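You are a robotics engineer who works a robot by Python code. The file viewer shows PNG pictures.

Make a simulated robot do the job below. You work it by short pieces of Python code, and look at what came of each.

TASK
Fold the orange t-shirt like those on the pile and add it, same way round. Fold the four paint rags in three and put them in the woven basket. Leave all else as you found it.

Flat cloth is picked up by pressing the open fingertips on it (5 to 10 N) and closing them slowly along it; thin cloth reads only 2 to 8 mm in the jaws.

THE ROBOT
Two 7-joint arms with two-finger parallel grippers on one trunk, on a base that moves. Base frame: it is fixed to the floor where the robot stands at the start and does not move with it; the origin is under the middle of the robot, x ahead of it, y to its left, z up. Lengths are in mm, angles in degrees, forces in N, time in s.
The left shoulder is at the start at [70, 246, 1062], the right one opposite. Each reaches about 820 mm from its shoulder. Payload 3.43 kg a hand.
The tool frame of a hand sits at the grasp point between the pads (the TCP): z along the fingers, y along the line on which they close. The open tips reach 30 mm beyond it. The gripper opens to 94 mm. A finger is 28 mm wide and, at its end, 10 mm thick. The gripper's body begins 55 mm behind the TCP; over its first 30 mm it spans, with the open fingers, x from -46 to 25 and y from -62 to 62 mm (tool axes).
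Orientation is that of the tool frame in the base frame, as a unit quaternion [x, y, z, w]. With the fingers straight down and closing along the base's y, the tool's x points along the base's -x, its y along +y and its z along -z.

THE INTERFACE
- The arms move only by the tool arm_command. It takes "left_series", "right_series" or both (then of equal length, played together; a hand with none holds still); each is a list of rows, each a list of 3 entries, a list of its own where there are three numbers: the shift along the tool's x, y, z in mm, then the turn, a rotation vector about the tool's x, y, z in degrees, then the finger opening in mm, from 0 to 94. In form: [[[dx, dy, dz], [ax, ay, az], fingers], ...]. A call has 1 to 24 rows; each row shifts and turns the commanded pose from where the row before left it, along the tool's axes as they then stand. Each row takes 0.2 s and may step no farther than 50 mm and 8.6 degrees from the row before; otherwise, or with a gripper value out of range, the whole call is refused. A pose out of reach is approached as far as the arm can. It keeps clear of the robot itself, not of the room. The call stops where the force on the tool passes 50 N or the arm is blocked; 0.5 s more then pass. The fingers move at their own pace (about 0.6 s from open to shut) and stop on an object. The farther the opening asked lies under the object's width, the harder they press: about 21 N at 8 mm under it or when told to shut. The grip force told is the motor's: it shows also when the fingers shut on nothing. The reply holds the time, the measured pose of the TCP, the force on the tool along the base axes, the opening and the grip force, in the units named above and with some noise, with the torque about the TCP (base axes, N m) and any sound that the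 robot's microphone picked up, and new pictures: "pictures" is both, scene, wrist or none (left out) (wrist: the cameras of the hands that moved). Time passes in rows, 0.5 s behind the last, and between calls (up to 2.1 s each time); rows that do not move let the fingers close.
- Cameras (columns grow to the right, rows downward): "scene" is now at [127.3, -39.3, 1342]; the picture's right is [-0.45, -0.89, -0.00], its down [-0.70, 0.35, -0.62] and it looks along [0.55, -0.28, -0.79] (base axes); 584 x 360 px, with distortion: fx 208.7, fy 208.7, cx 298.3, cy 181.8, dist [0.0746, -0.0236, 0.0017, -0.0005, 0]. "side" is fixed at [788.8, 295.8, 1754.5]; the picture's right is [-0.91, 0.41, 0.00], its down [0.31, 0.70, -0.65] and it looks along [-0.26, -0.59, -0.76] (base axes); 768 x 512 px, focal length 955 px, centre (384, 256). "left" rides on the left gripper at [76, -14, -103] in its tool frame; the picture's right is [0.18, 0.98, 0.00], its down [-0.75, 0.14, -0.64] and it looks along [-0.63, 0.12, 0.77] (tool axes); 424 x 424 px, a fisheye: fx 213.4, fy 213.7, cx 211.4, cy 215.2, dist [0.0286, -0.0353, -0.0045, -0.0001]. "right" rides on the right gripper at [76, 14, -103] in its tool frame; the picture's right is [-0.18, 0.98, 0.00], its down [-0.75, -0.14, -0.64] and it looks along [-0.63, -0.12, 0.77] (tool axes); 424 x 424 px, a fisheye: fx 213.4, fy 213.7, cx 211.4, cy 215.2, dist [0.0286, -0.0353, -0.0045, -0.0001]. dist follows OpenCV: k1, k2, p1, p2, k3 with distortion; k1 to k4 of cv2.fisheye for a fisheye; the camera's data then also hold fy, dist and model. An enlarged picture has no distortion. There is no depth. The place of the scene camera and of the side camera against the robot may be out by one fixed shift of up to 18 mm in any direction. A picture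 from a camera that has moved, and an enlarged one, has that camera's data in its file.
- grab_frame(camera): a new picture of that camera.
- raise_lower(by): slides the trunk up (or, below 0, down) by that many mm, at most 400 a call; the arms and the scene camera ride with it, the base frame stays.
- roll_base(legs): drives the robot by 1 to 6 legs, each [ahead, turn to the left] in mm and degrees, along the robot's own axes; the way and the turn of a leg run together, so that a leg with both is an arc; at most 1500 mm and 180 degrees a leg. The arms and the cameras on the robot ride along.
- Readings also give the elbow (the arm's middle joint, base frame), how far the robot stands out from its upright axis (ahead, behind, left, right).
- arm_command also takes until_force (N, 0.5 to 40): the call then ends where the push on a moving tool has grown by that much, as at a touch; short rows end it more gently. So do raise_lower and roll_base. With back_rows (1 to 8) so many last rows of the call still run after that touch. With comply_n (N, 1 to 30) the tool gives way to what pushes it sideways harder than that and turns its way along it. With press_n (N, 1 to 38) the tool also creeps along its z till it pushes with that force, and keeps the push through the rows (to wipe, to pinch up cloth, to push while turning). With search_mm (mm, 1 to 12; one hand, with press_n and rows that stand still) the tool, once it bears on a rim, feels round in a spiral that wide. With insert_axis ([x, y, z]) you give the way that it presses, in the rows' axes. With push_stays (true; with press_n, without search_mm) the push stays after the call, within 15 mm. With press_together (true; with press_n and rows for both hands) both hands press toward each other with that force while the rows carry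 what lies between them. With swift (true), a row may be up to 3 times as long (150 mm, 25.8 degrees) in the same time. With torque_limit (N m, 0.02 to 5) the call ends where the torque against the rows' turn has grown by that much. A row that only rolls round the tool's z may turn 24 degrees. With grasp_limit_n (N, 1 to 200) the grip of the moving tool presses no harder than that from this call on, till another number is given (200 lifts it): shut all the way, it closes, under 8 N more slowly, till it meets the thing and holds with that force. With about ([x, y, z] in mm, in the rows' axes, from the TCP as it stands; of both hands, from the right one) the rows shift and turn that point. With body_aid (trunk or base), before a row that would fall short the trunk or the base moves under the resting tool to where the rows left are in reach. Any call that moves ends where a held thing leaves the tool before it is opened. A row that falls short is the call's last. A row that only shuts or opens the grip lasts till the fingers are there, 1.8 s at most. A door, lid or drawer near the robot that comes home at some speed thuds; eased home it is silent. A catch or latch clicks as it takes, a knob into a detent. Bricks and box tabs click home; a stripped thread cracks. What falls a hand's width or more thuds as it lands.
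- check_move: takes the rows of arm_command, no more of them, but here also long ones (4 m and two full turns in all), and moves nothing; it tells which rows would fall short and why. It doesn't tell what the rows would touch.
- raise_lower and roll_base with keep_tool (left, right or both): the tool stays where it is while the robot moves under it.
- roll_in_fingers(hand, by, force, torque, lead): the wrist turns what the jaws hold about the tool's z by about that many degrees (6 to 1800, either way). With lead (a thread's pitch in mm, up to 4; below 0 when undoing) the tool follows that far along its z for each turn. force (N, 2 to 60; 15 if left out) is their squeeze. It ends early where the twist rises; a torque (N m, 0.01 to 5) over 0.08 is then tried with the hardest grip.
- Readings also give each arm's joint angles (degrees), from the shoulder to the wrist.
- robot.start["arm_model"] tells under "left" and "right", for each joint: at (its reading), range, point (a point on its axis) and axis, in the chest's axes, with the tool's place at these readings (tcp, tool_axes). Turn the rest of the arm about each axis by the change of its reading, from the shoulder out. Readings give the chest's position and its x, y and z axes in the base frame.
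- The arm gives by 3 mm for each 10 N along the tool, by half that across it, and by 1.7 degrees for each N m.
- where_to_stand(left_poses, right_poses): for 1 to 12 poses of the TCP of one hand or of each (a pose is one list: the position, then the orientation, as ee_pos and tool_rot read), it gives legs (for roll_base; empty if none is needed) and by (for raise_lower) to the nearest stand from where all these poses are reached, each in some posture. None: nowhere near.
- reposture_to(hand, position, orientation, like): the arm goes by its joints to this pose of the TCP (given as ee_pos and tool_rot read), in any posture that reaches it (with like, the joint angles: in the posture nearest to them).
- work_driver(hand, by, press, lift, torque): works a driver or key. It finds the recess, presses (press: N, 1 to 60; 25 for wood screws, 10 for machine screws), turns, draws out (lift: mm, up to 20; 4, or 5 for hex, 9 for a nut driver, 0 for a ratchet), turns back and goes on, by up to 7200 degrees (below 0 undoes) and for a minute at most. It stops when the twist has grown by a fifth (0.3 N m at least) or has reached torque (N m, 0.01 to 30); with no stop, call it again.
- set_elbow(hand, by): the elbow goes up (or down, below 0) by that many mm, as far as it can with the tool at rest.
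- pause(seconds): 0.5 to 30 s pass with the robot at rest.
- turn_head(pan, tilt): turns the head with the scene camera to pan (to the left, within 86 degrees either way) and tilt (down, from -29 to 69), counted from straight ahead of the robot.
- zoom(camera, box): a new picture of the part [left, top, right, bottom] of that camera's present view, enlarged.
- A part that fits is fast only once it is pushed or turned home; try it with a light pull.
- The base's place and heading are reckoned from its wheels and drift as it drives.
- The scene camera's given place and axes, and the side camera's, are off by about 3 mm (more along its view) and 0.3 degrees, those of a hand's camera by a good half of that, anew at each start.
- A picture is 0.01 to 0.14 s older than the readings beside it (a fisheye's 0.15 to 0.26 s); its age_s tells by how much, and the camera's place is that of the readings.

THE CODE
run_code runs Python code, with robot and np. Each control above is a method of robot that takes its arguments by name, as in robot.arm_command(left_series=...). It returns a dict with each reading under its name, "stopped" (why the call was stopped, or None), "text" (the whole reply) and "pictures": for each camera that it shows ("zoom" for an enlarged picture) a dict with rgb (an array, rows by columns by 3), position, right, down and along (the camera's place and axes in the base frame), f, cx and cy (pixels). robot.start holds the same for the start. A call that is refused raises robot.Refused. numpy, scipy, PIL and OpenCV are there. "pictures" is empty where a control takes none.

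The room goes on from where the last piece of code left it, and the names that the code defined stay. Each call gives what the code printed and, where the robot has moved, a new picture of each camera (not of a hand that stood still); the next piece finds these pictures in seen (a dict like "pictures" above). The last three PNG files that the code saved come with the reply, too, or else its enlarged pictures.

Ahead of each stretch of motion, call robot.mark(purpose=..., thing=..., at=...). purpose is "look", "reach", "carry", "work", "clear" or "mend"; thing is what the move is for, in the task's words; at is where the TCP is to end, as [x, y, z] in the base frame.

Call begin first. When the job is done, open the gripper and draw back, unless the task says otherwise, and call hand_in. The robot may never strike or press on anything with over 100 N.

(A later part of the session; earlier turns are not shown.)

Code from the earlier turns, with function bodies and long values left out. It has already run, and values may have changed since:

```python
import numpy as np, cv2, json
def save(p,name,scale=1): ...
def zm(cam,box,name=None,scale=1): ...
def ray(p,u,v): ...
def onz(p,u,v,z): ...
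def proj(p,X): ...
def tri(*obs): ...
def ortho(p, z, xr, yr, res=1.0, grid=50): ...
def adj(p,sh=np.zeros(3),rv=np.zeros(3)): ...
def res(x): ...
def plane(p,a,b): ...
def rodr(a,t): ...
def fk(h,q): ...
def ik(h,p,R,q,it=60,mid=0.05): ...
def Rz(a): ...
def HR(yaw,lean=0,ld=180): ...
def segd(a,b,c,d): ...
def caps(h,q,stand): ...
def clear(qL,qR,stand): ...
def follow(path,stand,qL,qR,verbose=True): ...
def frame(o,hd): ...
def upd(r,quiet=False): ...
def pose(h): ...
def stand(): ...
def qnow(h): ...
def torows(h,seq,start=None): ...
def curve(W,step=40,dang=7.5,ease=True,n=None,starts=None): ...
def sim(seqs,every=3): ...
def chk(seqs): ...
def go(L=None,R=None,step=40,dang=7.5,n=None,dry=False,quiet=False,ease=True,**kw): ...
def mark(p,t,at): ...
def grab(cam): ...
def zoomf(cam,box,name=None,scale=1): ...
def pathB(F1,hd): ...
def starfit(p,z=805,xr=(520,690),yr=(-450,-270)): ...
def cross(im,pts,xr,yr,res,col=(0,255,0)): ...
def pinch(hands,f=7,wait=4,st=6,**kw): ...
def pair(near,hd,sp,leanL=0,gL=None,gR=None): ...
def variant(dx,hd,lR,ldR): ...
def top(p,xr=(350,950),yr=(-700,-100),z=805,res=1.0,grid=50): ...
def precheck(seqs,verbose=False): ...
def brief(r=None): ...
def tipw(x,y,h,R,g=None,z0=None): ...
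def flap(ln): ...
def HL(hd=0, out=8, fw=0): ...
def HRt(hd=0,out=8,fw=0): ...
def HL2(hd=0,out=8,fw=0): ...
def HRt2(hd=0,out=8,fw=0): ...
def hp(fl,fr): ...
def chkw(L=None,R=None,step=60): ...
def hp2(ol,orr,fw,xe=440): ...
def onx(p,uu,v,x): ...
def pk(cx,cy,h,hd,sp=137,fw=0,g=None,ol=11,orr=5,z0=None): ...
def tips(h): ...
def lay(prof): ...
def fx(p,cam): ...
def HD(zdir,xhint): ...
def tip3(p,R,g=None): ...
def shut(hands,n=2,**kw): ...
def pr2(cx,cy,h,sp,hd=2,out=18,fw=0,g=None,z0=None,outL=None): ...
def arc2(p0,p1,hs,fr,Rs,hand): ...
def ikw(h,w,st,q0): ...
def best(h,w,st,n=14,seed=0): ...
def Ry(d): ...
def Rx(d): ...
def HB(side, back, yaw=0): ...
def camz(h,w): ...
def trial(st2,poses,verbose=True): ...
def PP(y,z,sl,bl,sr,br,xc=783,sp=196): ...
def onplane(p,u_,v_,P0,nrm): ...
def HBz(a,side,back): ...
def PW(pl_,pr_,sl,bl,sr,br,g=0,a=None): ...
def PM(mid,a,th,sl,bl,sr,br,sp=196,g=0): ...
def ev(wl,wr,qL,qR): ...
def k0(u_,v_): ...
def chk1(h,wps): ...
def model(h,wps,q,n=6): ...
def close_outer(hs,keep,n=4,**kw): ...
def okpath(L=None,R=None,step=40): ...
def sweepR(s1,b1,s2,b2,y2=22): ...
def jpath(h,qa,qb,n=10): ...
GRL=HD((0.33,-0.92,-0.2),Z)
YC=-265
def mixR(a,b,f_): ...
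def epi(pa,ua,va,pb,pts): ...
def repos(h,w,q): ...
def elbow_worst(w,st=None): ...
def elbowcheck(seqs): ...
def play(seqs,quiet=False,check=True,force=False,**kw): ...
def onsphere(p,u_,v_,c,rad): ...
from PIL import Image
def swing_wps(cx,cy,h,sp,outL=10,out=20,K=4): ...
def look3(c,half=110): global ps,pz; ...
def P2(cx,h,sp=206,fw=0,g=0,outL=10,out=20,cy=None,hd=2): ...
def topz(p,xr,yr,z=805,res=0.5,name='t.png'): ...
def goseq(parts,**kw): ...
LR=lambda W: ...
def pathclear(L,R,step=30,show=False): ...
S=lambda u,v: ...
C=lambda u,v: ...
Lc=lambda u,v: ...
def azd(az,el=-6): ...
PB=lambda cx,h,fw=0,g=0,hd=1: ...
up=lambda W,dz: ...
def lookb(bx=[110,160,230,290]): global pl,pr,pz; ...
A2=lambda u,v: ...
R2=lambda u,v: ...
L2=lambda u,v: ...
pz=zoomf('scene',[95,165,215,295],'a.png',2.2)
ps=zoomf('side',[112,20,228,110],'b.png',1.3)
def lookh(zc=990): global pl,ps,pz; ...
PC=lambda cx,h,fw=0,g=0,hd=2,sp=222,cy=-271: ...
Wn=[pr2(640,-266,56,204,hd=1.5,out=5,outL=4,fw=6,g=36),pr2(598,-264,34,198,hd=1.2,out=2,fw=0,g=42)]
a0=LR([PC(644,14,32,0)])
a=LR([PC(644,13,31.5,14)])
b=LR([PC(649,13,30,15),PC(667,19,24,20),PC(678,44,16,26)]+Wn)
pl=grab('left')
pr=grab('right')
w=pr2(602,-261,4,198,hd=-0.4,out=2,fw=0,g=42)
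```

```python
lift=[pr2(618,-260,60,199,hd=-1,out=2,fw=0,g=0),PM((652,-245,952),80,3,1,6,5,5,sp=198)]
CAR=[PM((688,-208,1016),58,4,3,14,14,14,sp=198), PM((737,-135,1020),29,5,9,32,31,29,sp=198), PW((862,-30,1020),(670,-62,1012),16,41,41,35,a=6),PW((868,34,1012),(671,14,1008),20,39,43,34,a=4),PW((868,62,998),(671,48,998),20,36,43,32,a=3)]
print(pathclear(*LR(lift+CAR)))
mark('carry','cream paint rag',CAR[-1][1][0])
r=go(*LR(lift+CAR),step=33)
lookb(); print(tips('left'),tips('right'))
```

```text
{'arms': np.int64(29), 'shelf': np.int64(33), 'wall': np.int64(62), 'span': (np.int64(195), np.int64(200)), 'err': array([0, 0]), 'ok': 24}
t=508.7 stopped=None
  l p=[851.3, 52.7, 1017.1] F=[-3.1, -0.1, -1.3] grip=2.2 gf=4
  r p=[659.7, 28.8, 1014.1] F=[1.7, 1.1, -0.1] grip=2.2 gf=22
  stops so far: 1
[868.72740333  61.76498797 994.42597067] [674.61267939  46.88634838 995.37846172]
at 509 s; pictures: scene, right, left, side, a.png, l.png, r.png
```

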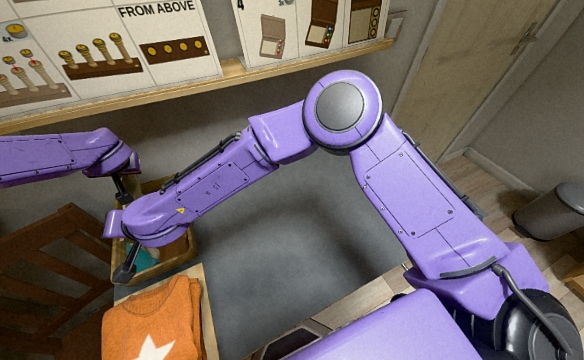

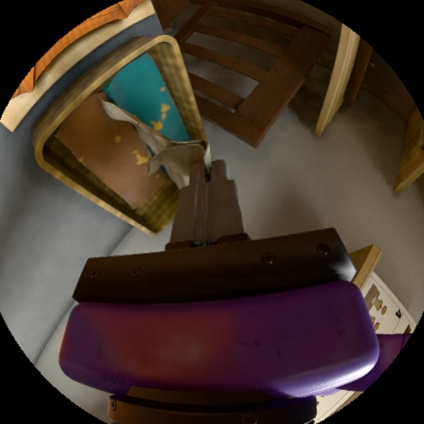

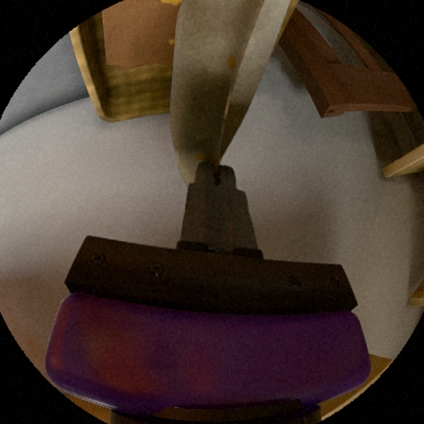

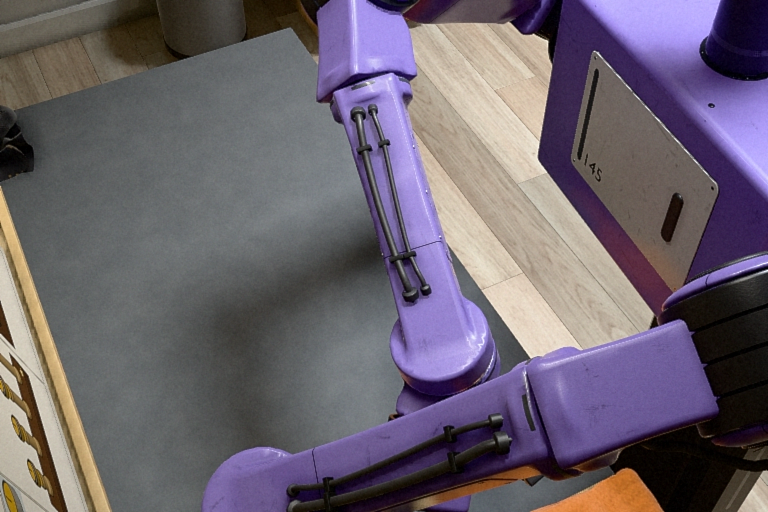

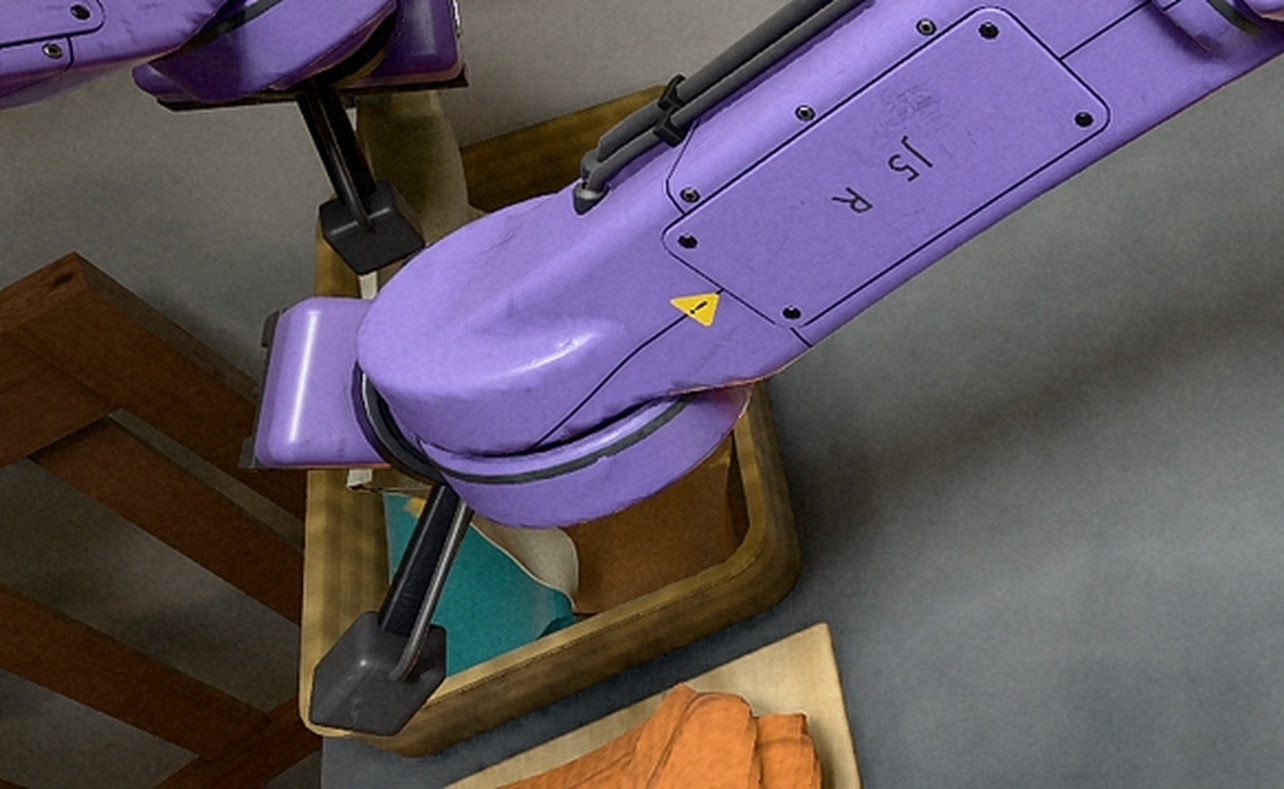

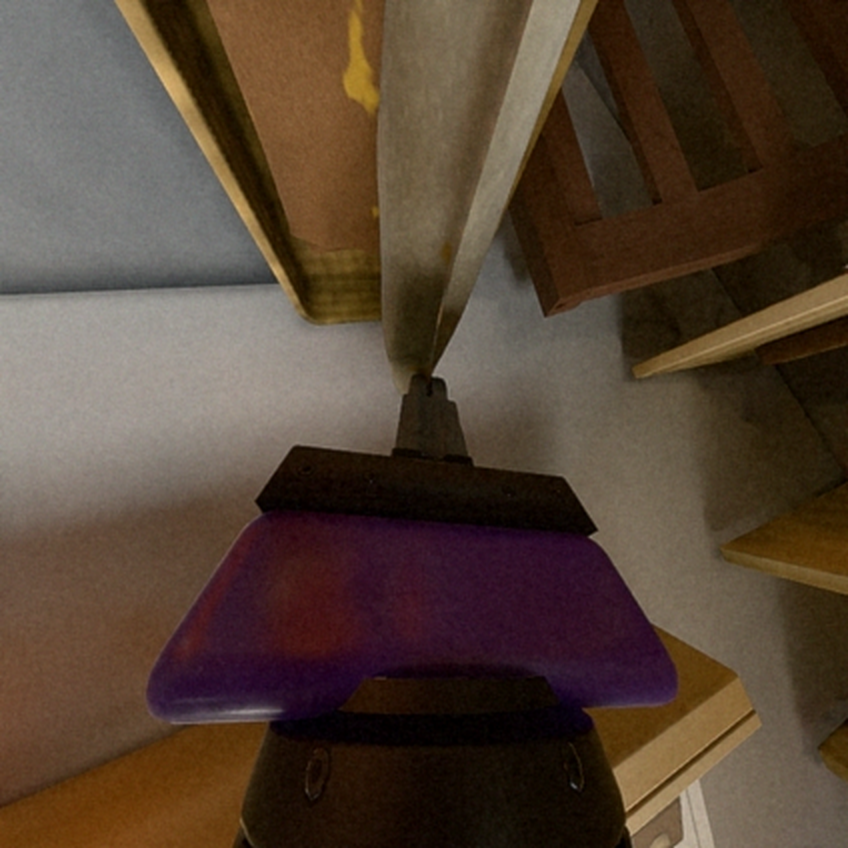

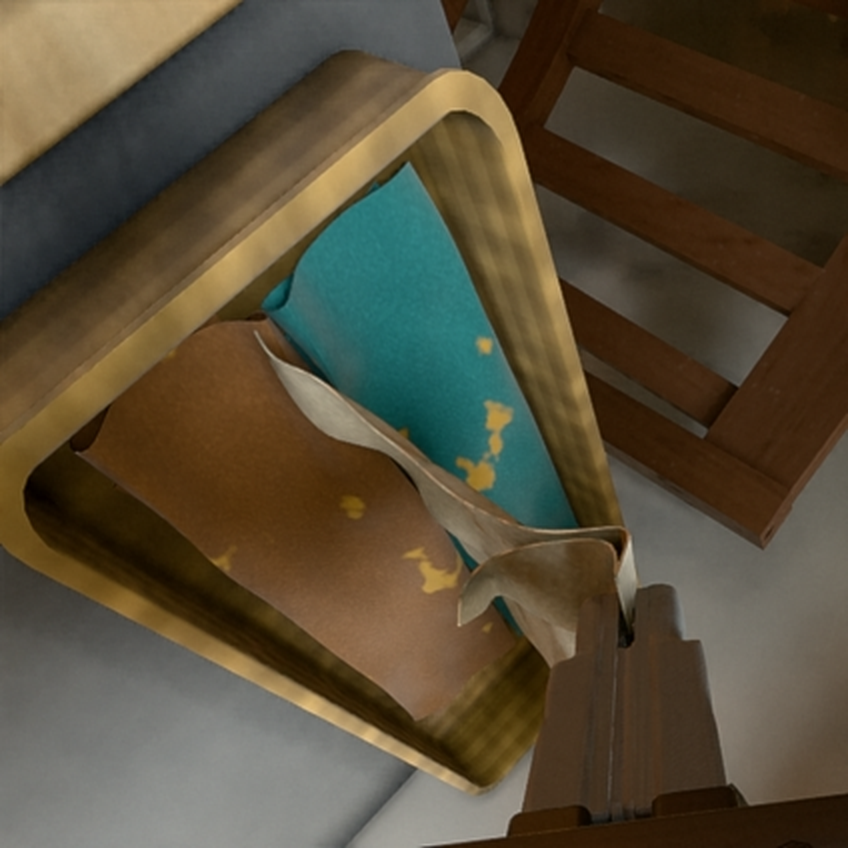

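```python
for z in (845,858): print(z,'R',[onz(pr,u/2,v/2,z).round()[:2] for u,v in [(256,332),(315,425),(400,465),(450,530),(545,660)]],'L',[onz(pl,u/2,v/2,z).round()[:2] for u,v in [(383,300),(377,150),(384,10)]])
print('teal',[onz(pr,u/2,v/2,z).round() for u,v,z in [(262,305,820),(410,162,820),(500,350,822),(578,525,822)]],'brown',[onz(pr,u/2,v/2,820).round()[:2] for u,v in [(75,452),(230,575),(420,720),(265,318),(520,640)]])
print(tri(A2(578,592),R2(256,332)))
```

```text
845 R [array([648.,  47.]), array([679.,  44.]), array([712.,  61.]), array([754.,  64.]), array([899.,  70.])] L [array([933.,  60.]), array([816.,  56.]), array([774.,  60.])]
858 R [array([641.,  44.]), array([671.,  41.]), array([702.,  58.]), array([742.,  60.]), array([877.,  66.])] L [array([920.,  57.]), array([811.,  53.]), array([772.,  58.])]
teal [array([656.,  59., 820.]), array([650., 131., 820.]), array([721., 138., 822.]), array([849., 147., 822.])] brown [array([655., -16.]), array([717., -18.]), array([878., -19.]), array([659.,  58.]), array([897.,  70.])]
(array([654.7,  48.1, 837.3]), [2.8, 2.8])
at 509 s; pictures: none, as the robot has not moved
```

```python
D1=[PW((869,67,972),(672,56,974),19,32,42,30,a=3),PW((869,100,931),(673,91,933),13,25,43,25,a=3),PW((870,144,898),(674,136,899),4,17,47,22,a=3)]
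print(pathclear(*LR(D1),step=22))
mark('work','cream paint rag',D1[-1][1][0])
r=go(*LR(D1),step=22)
lookb([100,160,220,290]); print(tips('left'),tips('right'))
```

```text
{'arms': np.int64(37), 'shelf': np.int64(27), 'wall': np.int64(51), 'span': (np.int64(196), np.int64(197)), 'err': array([0, 0]), 'ok': 8}
t=511.4 stopped=None
  l p=[861.2, 141.9, 926.3] F=[-0.4, -0.1, -0.8] grip=2.2 gf=3
  r p=[662.5, 116.1, 917.9] F=[-1.8, -0.8, -0.5] grip=2.2 gf=21
  stops so far: 1
[869.68949017 144.23336864 897.62101906] [672.69480169 136.97390702 898.91721768]
at 511 s; pictures: scene, right, left, side, a.png, l.png, r.png
```

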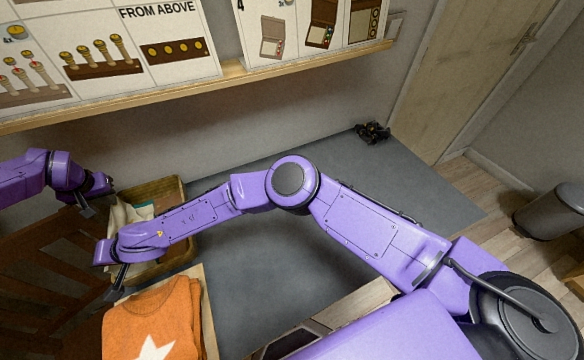

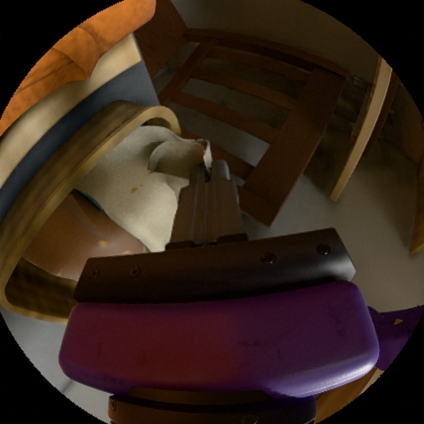

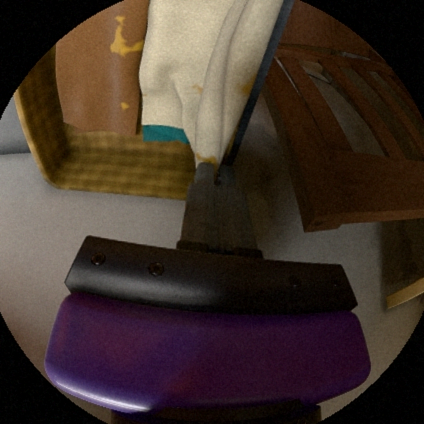

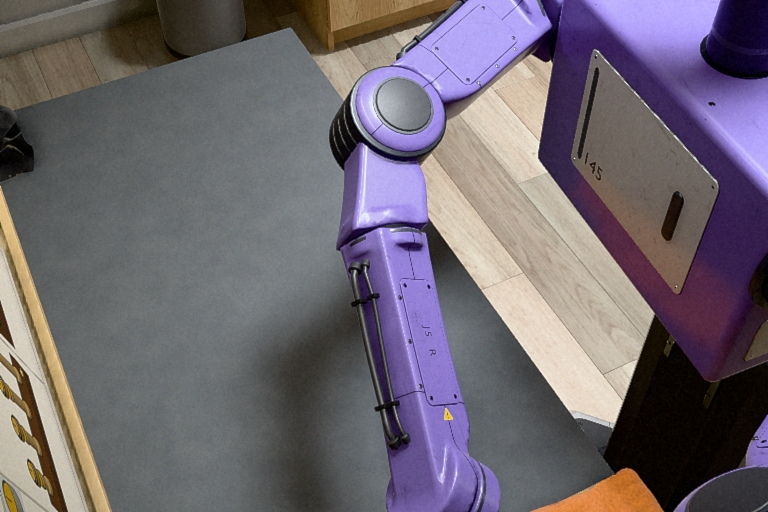

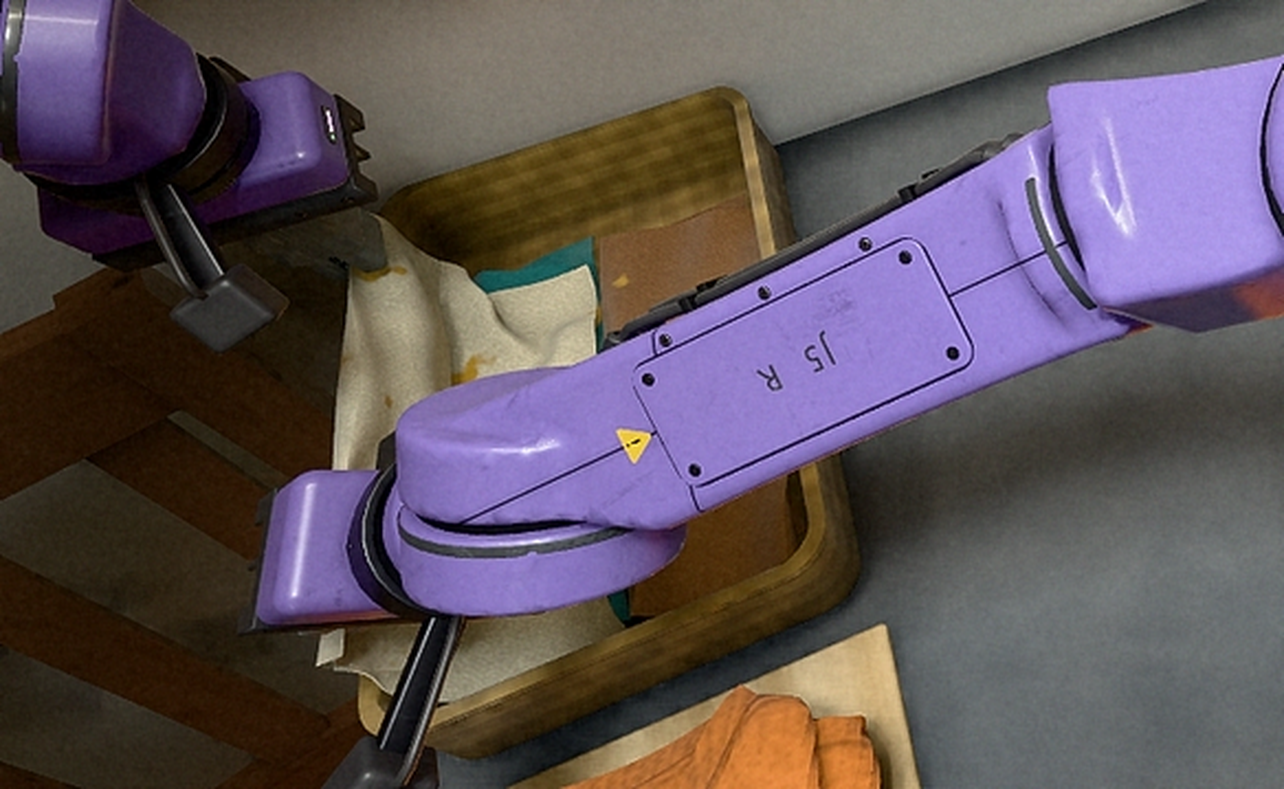

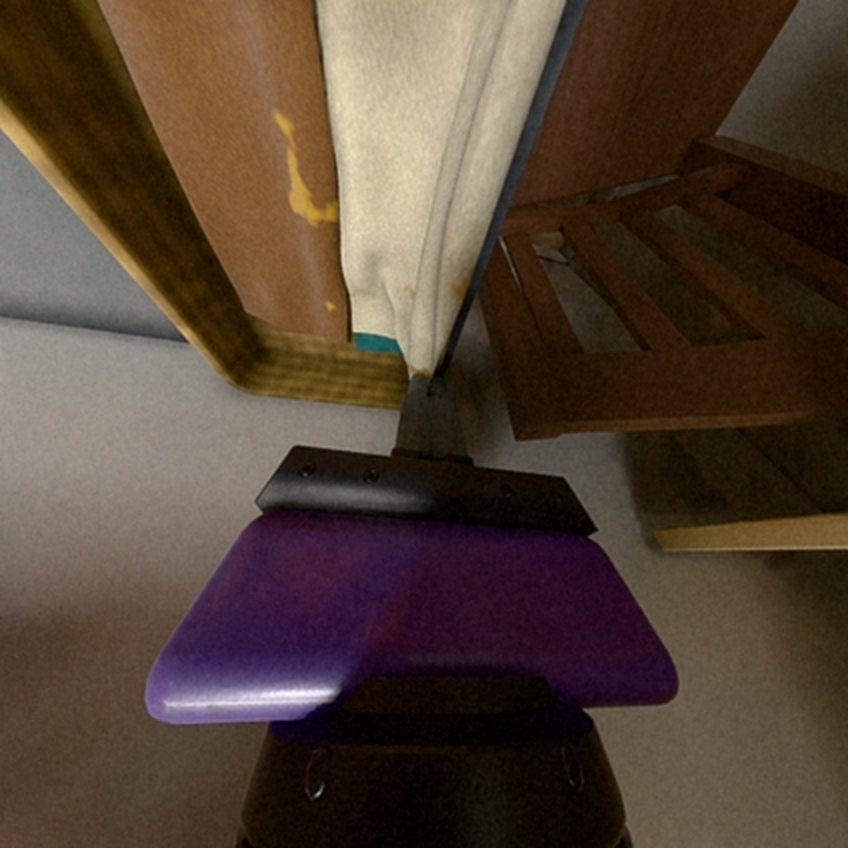

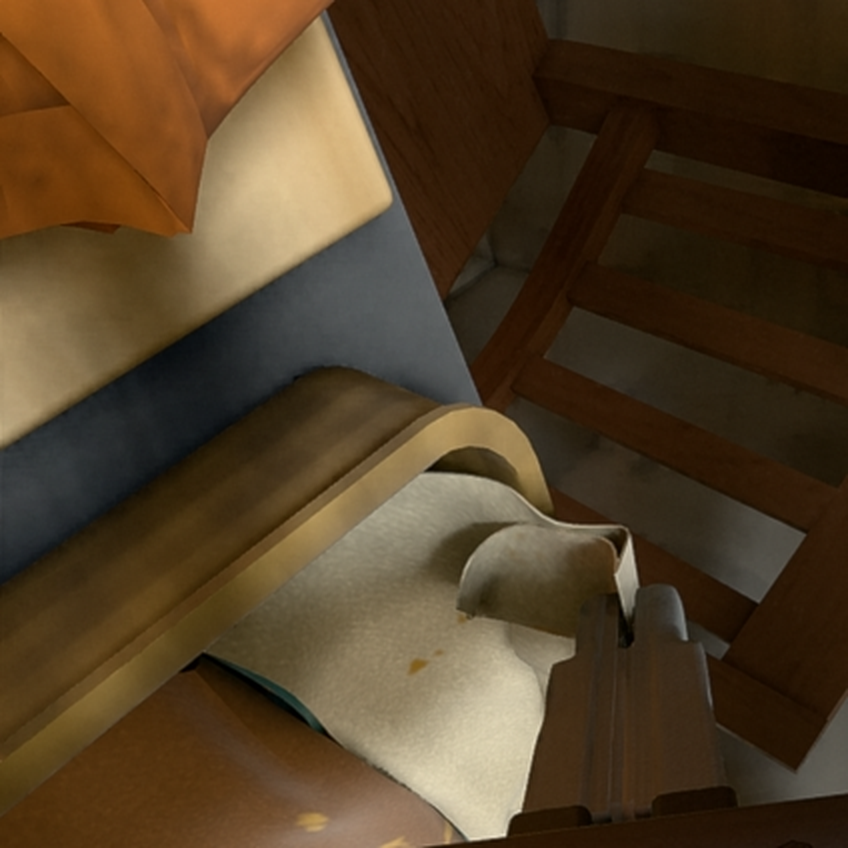

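```python
print('bottom',[onz(pl,u/2,v/2,821).round()[:2] for u,v in [(352,332),(343,260),(332,150),(317,5)]],[onz(pr,u/2,v/2,821).round()[:2] for u,v in [(205,653),(330,738),(465,838)]],onz(pz,587/2.2,265/2.2,821).round())
print('flap edge',[[onz(pl,u/2,v/2,z).round() for u,v in [(412,330),(432,190),(480,15)]] for z in (835,)])
```

```text
bottom [array([885.,  78.]), array([827.,  75.]), array([779.,  74.]), array([745.,  73.])] [array([655.,  63.]), array([703.,  67.]), array([807.,  72.])] [881.  74. 821.]
flap edge [[array([861., 133., 835.]), array([778., 129., 835.]), array([734., 135., 835.])]]
at 511 s; pictures: none, as the robot has not moved
```

```python
D2=[PW((870,149,888),(674,139,888),4,15,47,20,a=4),PW((869,140,878),(673,127,878),10,14,42,18,a=4),PW((869,121,863),(673,106,863),19,12,35,15,a=4),PW((868,96,839),(673,81,839),26,11,30,13,a=4)]
print(pathclear(*LR(D2),step=16))
mark('work','cream paint rag',D2[-1][1][0])
r=go(*LR(D2),step=16)
lookb([100,160,220,290]); print(tips('left'),tips('right'))
```

```text
{'arms': np.int64(24), 'shelf': np.int64(32), 'wall': np.int64(43), 'span': (np.int64(196), np.int64(197)), 'err': array([0, 0]), 'ok': 8}
t=513.7 stopped=None
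  l p=[863.6, 82.8, 865.3] F=[0.3, 0.2, -0.7] grip=2.2 gf=4
  r p=[667.8, 65.1, 864.1] F=[-0.2, -0.1, 0.1] grip=2.2 gf=21
  stops so far: 1
[868.4992643   96.07215535 838.84537656] [673.40762578  80.22561483 838.80631879]
at 514 s; pictures: scene, right, left, side, a.png, l.png, r.png
```

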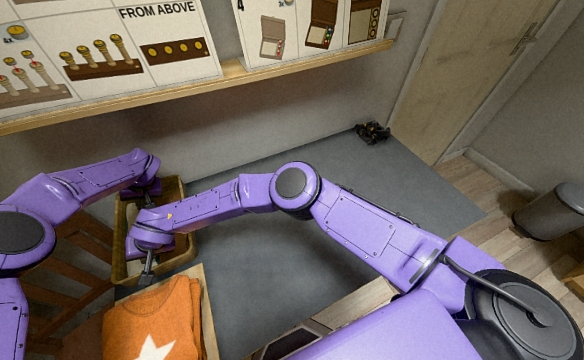

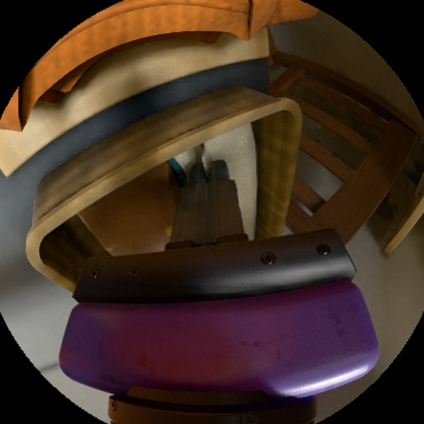

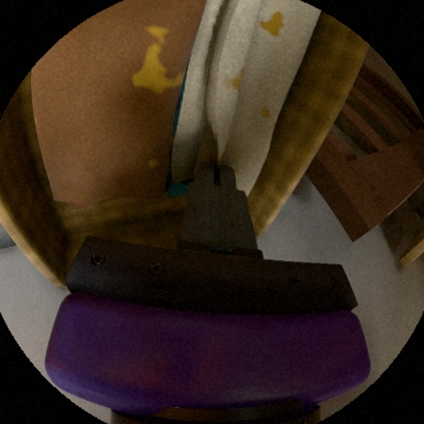

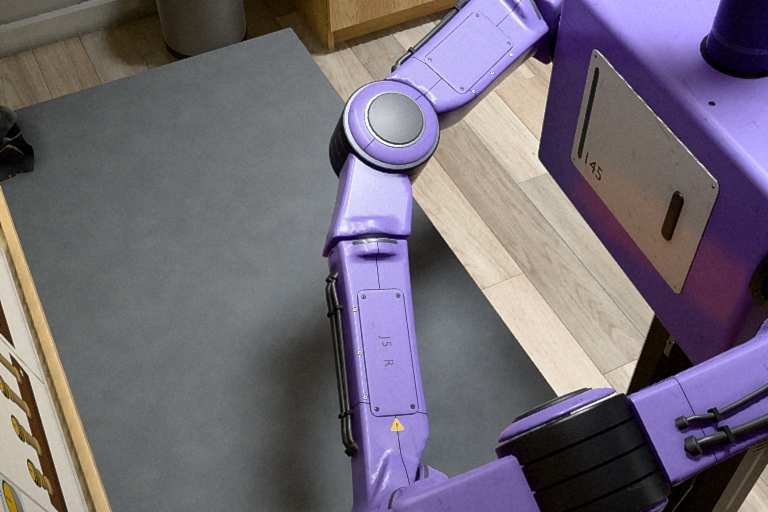

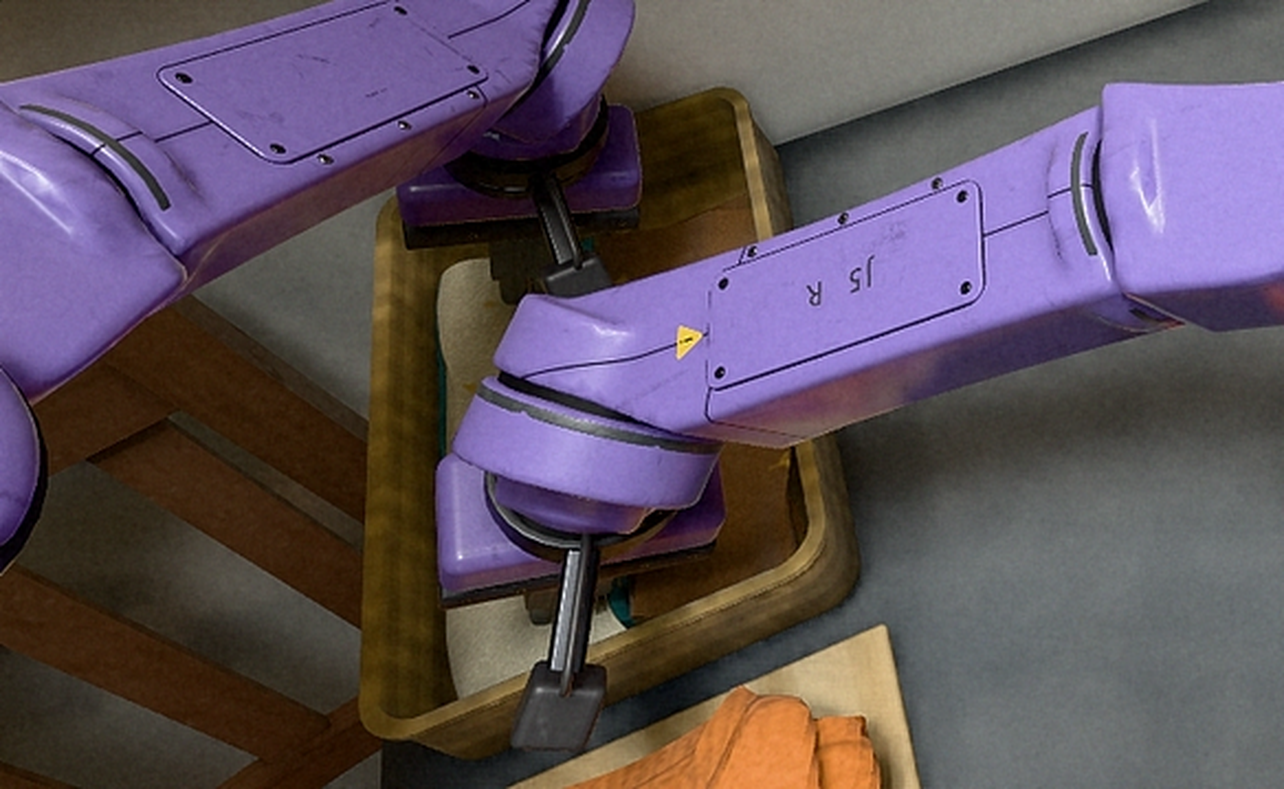

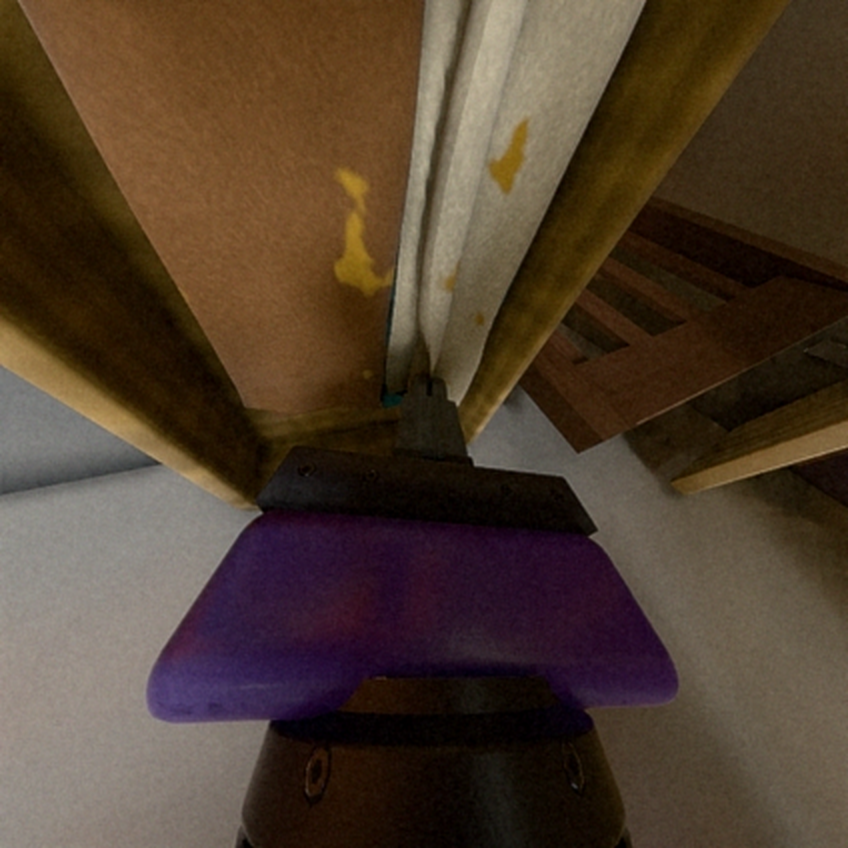

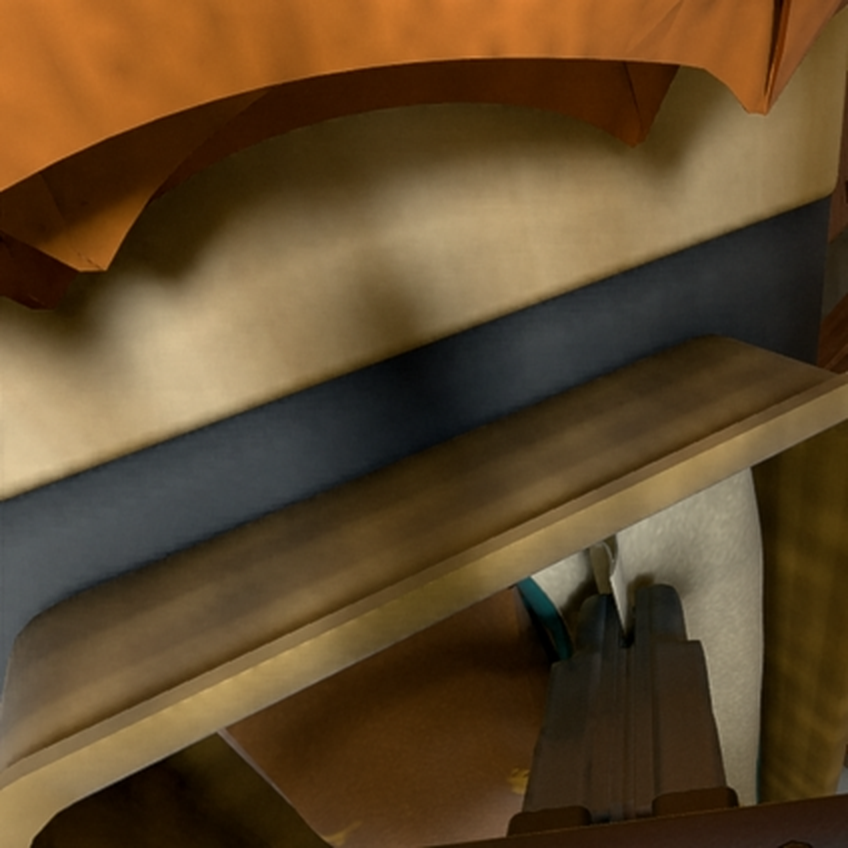

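```python
E0=[PW((868,94,837),(673,79,837),27,11,30,13,a=4)]
E1=[PW((868,93,837),(673,78,837),27,11,30,13,g=15,a=4)]
E2=[PW((868,88,839),(673,73,839),26,11,28,13,g=16,a=4),PW((867,73,851),(673,58,851),23,12,27,14,g=18,a=4),PW((864,62,880),(674,42,880),20,16,29,18,g=24,a=4),PW((858,54,912),(675,26,912),18,22,32,22,g=30,a=4)]
mark('clear','cream paint rag',E2[-1][1][0])
r=goseq([LR(E0)+(20,1),LR(E1)+(20,1),LR(E2)+(20,None)])
lookb([100,160,220,290])
```

```text
t=515.9 stopped=None
  l p=[847.8, 43.5, 938.2] F=[-0.1, 0.6, -1.7] grip=30.1 gf=0
  r p=[664.8, 11.1, 935.6] F=[-1.7, 0.1, -0.4] grip=29.4 gf=0
  stops so far: 1
at 516 s; pictures: scene, right, left, side, a.png, l.png, r.png
```

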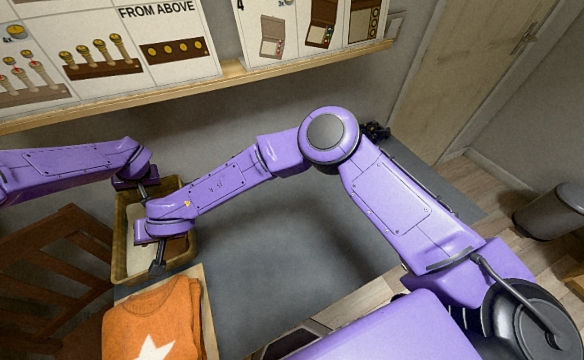

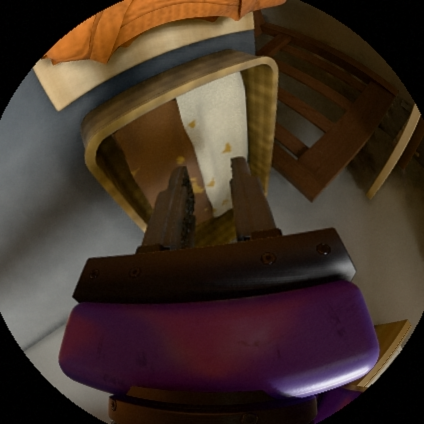

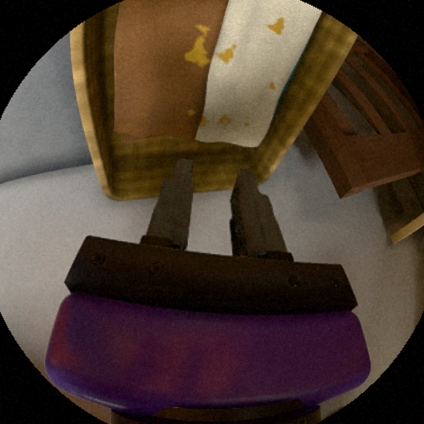

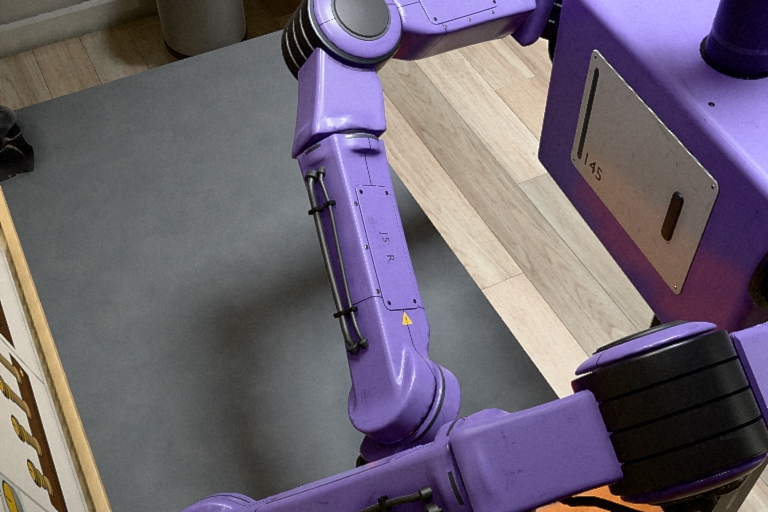

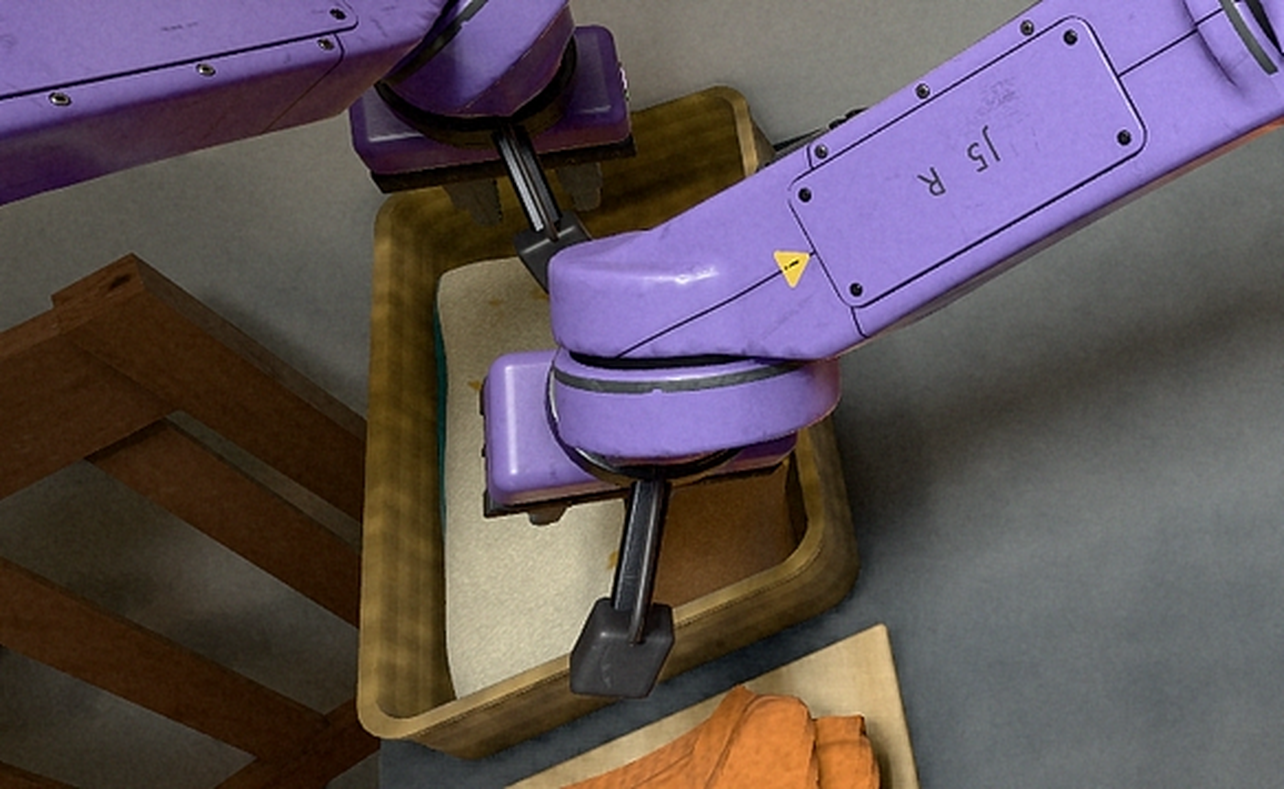

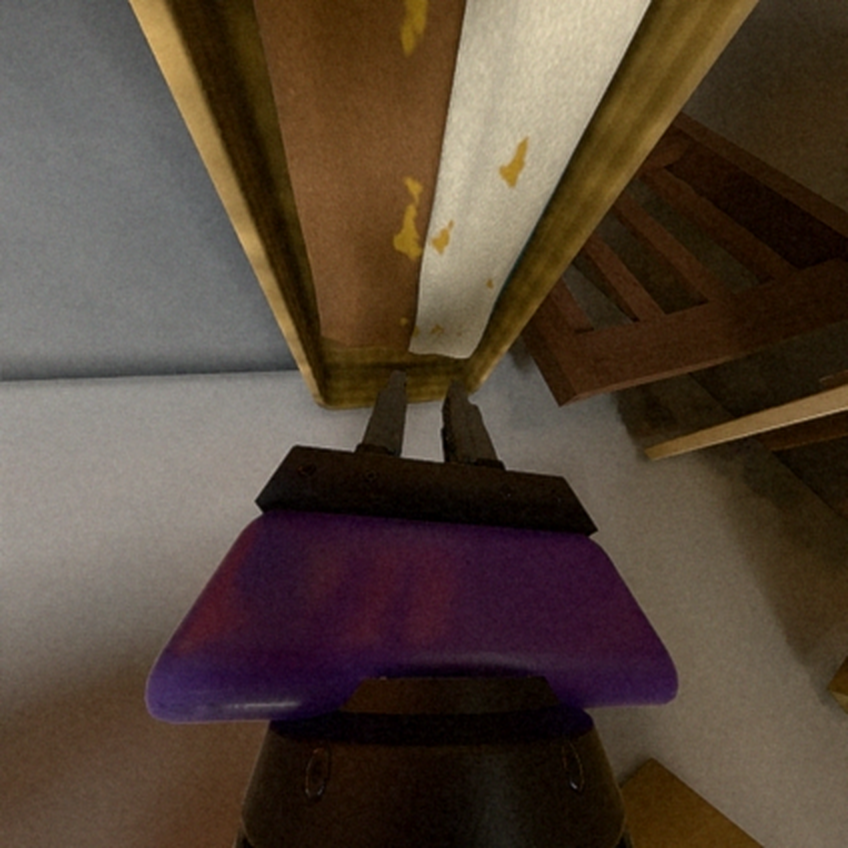

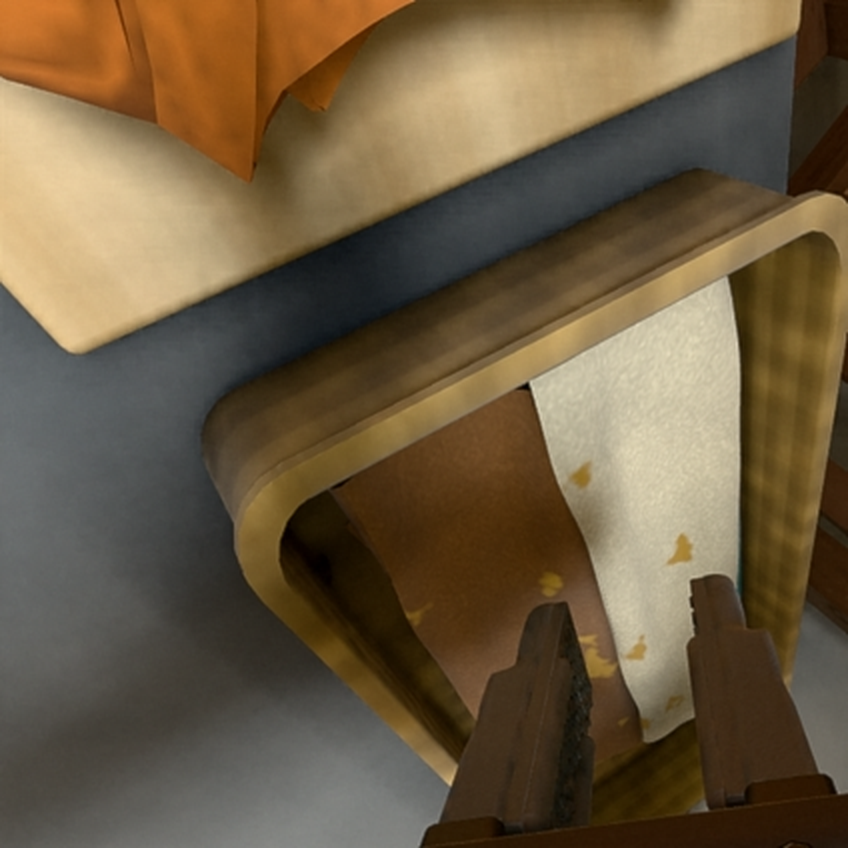

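```python
st0=stand(); print(st0)
for dh,dz in [(0,0),(0,-100),(0,-170),(10,0),(15,0),(15,-100),(20,0),(20,-100),(25,-120)]:
    s2=(st0[0],st0[1],st0[2]+dh,st0[3]+dz); res=None
    for ln in range(0,56,3):
        w=tipw(848,-820,0,HR(-45,ln,142))
        q,e=ikw('right',w,s2,np.radians([100,30,-20,50,20,-40,0]))
        B=Rz(s2[2]); sh=B@np.array([70,-246,0])+[s2[0],s2[1],s2[3]]; dist=np.linalg.norm(w[0]-w[1][:,2]*190-sh)
        if e<1.5 and dist<612: res=(ln,round(dist),np.degrees(q).round(),clear(qnow('left'),q,s2)); break
    print(dh,dz,res)
```

```text
(183.4, -187.3, np.float64(-1.7593072374039076), 1169.8)
0 0 (39, 610, array([ 91.,  23., -18.,  38.,  26., -18.,  12.]), {'arms': 373, 'shelf': 45, 'wall': 70, 'table': 118, 'body': 235})
0 -100 (30, 610, array([103.,  24., -21.,  37.,  26., -42.,  20.]), {'arms': 373, 'shelf': 126, 'wall': 70, 'table': 138, 'body': 235})
0 -170 (30, 605, array([112.,  23., -24.,  41.,  26., -48.,  22.]), {'arms': 373, 'shelf': 169, 'wall': 70, 'table': 80, 'body': 235})
10 0 (30, 605, array([ 96.,  38., -17.,  42.,  28., -28.,   9.]), {'arms': 373, 'shelf': 68, 'wall': 101, 'table': 138, 'body': 235})
15 0 (24, 611, array([ 94.,  45., -17.,  36.,  30., -39.,  11.]), {'arms': 373, 'shelf': 86, 'wall': 93, 'table': 148, 'body': 235})
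15 -100 (21, 602, array([113.,  43., -28.,  43.,  27., -51.,  16.]), {'arms': 373, 'shelf': 144, 'wall': 89, 'table': 150, 'body': 235})
20 0 (24, 604, array([100.,  52., -20.,  42.,  28., -36.,   7.]), {'arms': 373, 'shelf': 110, 'wall': 93, 'table': 148, 'body': 235})
20 -100 (18, 605, array([116.,  50., -32.,  42.,  28., -56.,  16.]), {'arms': 373, 'shelf': 138, 'wall': 85, 'table': 150, 'body': 235})
25 -120 (15, 609, array([122.,  57., -37.,  39.,  29., -63.,  17.]), {'arms': 373, 'shelf': 131, 'wall': 81, 'table': 130, 'body': 235})
at 516 s; pictures: none, as the robot has not moved
```

```python
Rb=HR(-42,42,142)
Lw=[tip3((835,30,948),HBz(10,16,26),34),tip3((785,-15,965),HBz(24,12,28),36),tip3((700,-150,985),mixR(HBz(20,16,28),GRL,.55),40),tip3((612,-280,980),GRL,42)]
for args in [(44,31,34,29),(46,32,36,30),(50,34,44,32),(40,28,30,26)]:
    R_=sweepR(*args)+[tip3((812,-788,868),Rb,36)]
    R_[2]=tip3((690,-420,940),HBz(18,18,16),36)
    ok=okpath(Lw,R_,42)
    # does the arm arrive in a posture from which the hanging pose can be reached?
    t=robot.check_move(right_series=torows('right',[(w[0],w[1],0) for w in curve({'right':R_+[tipw(848,-820,0,Rb,30),tip3((790,-720,950),HR(0,30,130),0),tip3((700,-560,1080),HR(50,25,100),0),tip3((630,-440,1178),HR(80,35,80),0)]},85,22,False)['right']][:24]))['text']
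    print(args,ok,t[:200])
```

```text
(44, 31, 34, 29) 26 every row is in reach
(46, 32, 36, 30) 27 every row is in reach
(50, 34, 44, 32) 27 every row is in reach
(40, 28, 30, 26) 0 every row is in reach
at 516 s; pictures: scene, side
```

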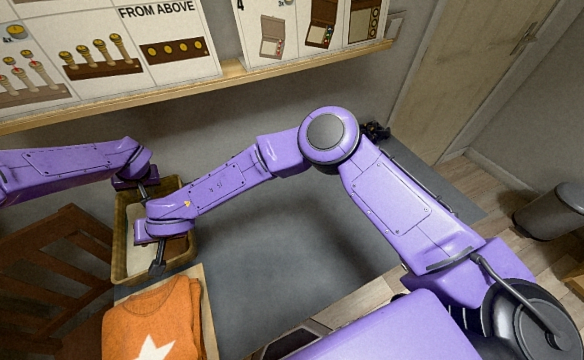

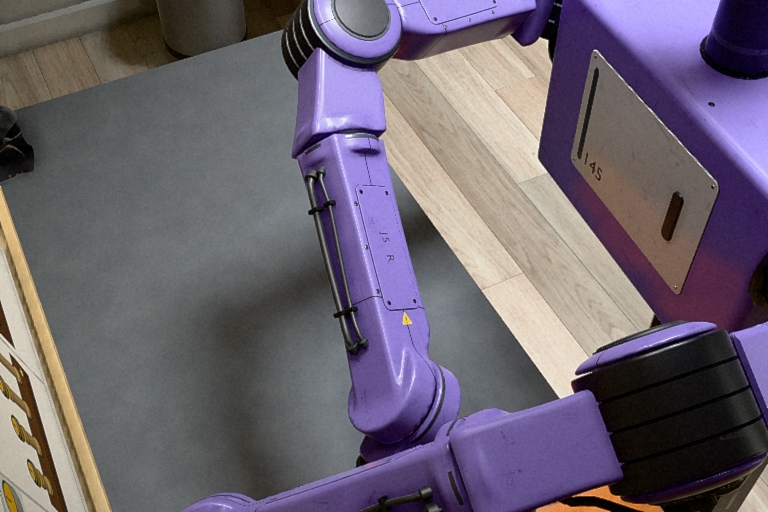

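```python
R_=sweepR(46,32,36,30)+[tip3((812,-788,862),Rb,36)]; R_[2]=tip3((690,-420,940),HBz(18,18,16),36)
mark('reach','black paint rag',R_[-1][0])
r=go(Lw,R_,step=44)
print(np.degrees(qnow('left')).round(),np.degrees(qnow('right')).round())
def bright(name,g=0.55):
    im=np.asarray(Image.open(name).convert('RGB')).astype(float)/255; Image.fromarray((255*im**g).astype(np.uint8)).save(name)
pz=zoomf('scene',[95,165,215,295],'a.png',2.2); pr=zoomf('right',[120,70,280,230],'r.png',2); ps=zoomf('side',[0,95,110,195],'b.png',1.3); bright('r.png'); bright('b.png')
```

```text
t=522.6 stopped=None
  l p=[602.6, -252.1, 986.6] F=[0.1, 2.2, -3.2] grip=42.2 gf=0
  r p=[792.4, -777.0, 881.6] F=[0.1, 0.2, -1.1] grip=36.3 gf=0
  stops so far: 1
[ 87.  44.  66. 125. 143. -20. -56.] [115.  22. -17.  73.  53.   2. -39.]
at 523 s; pictures: scene, right, left, side, a.png, r.png, b.png
```

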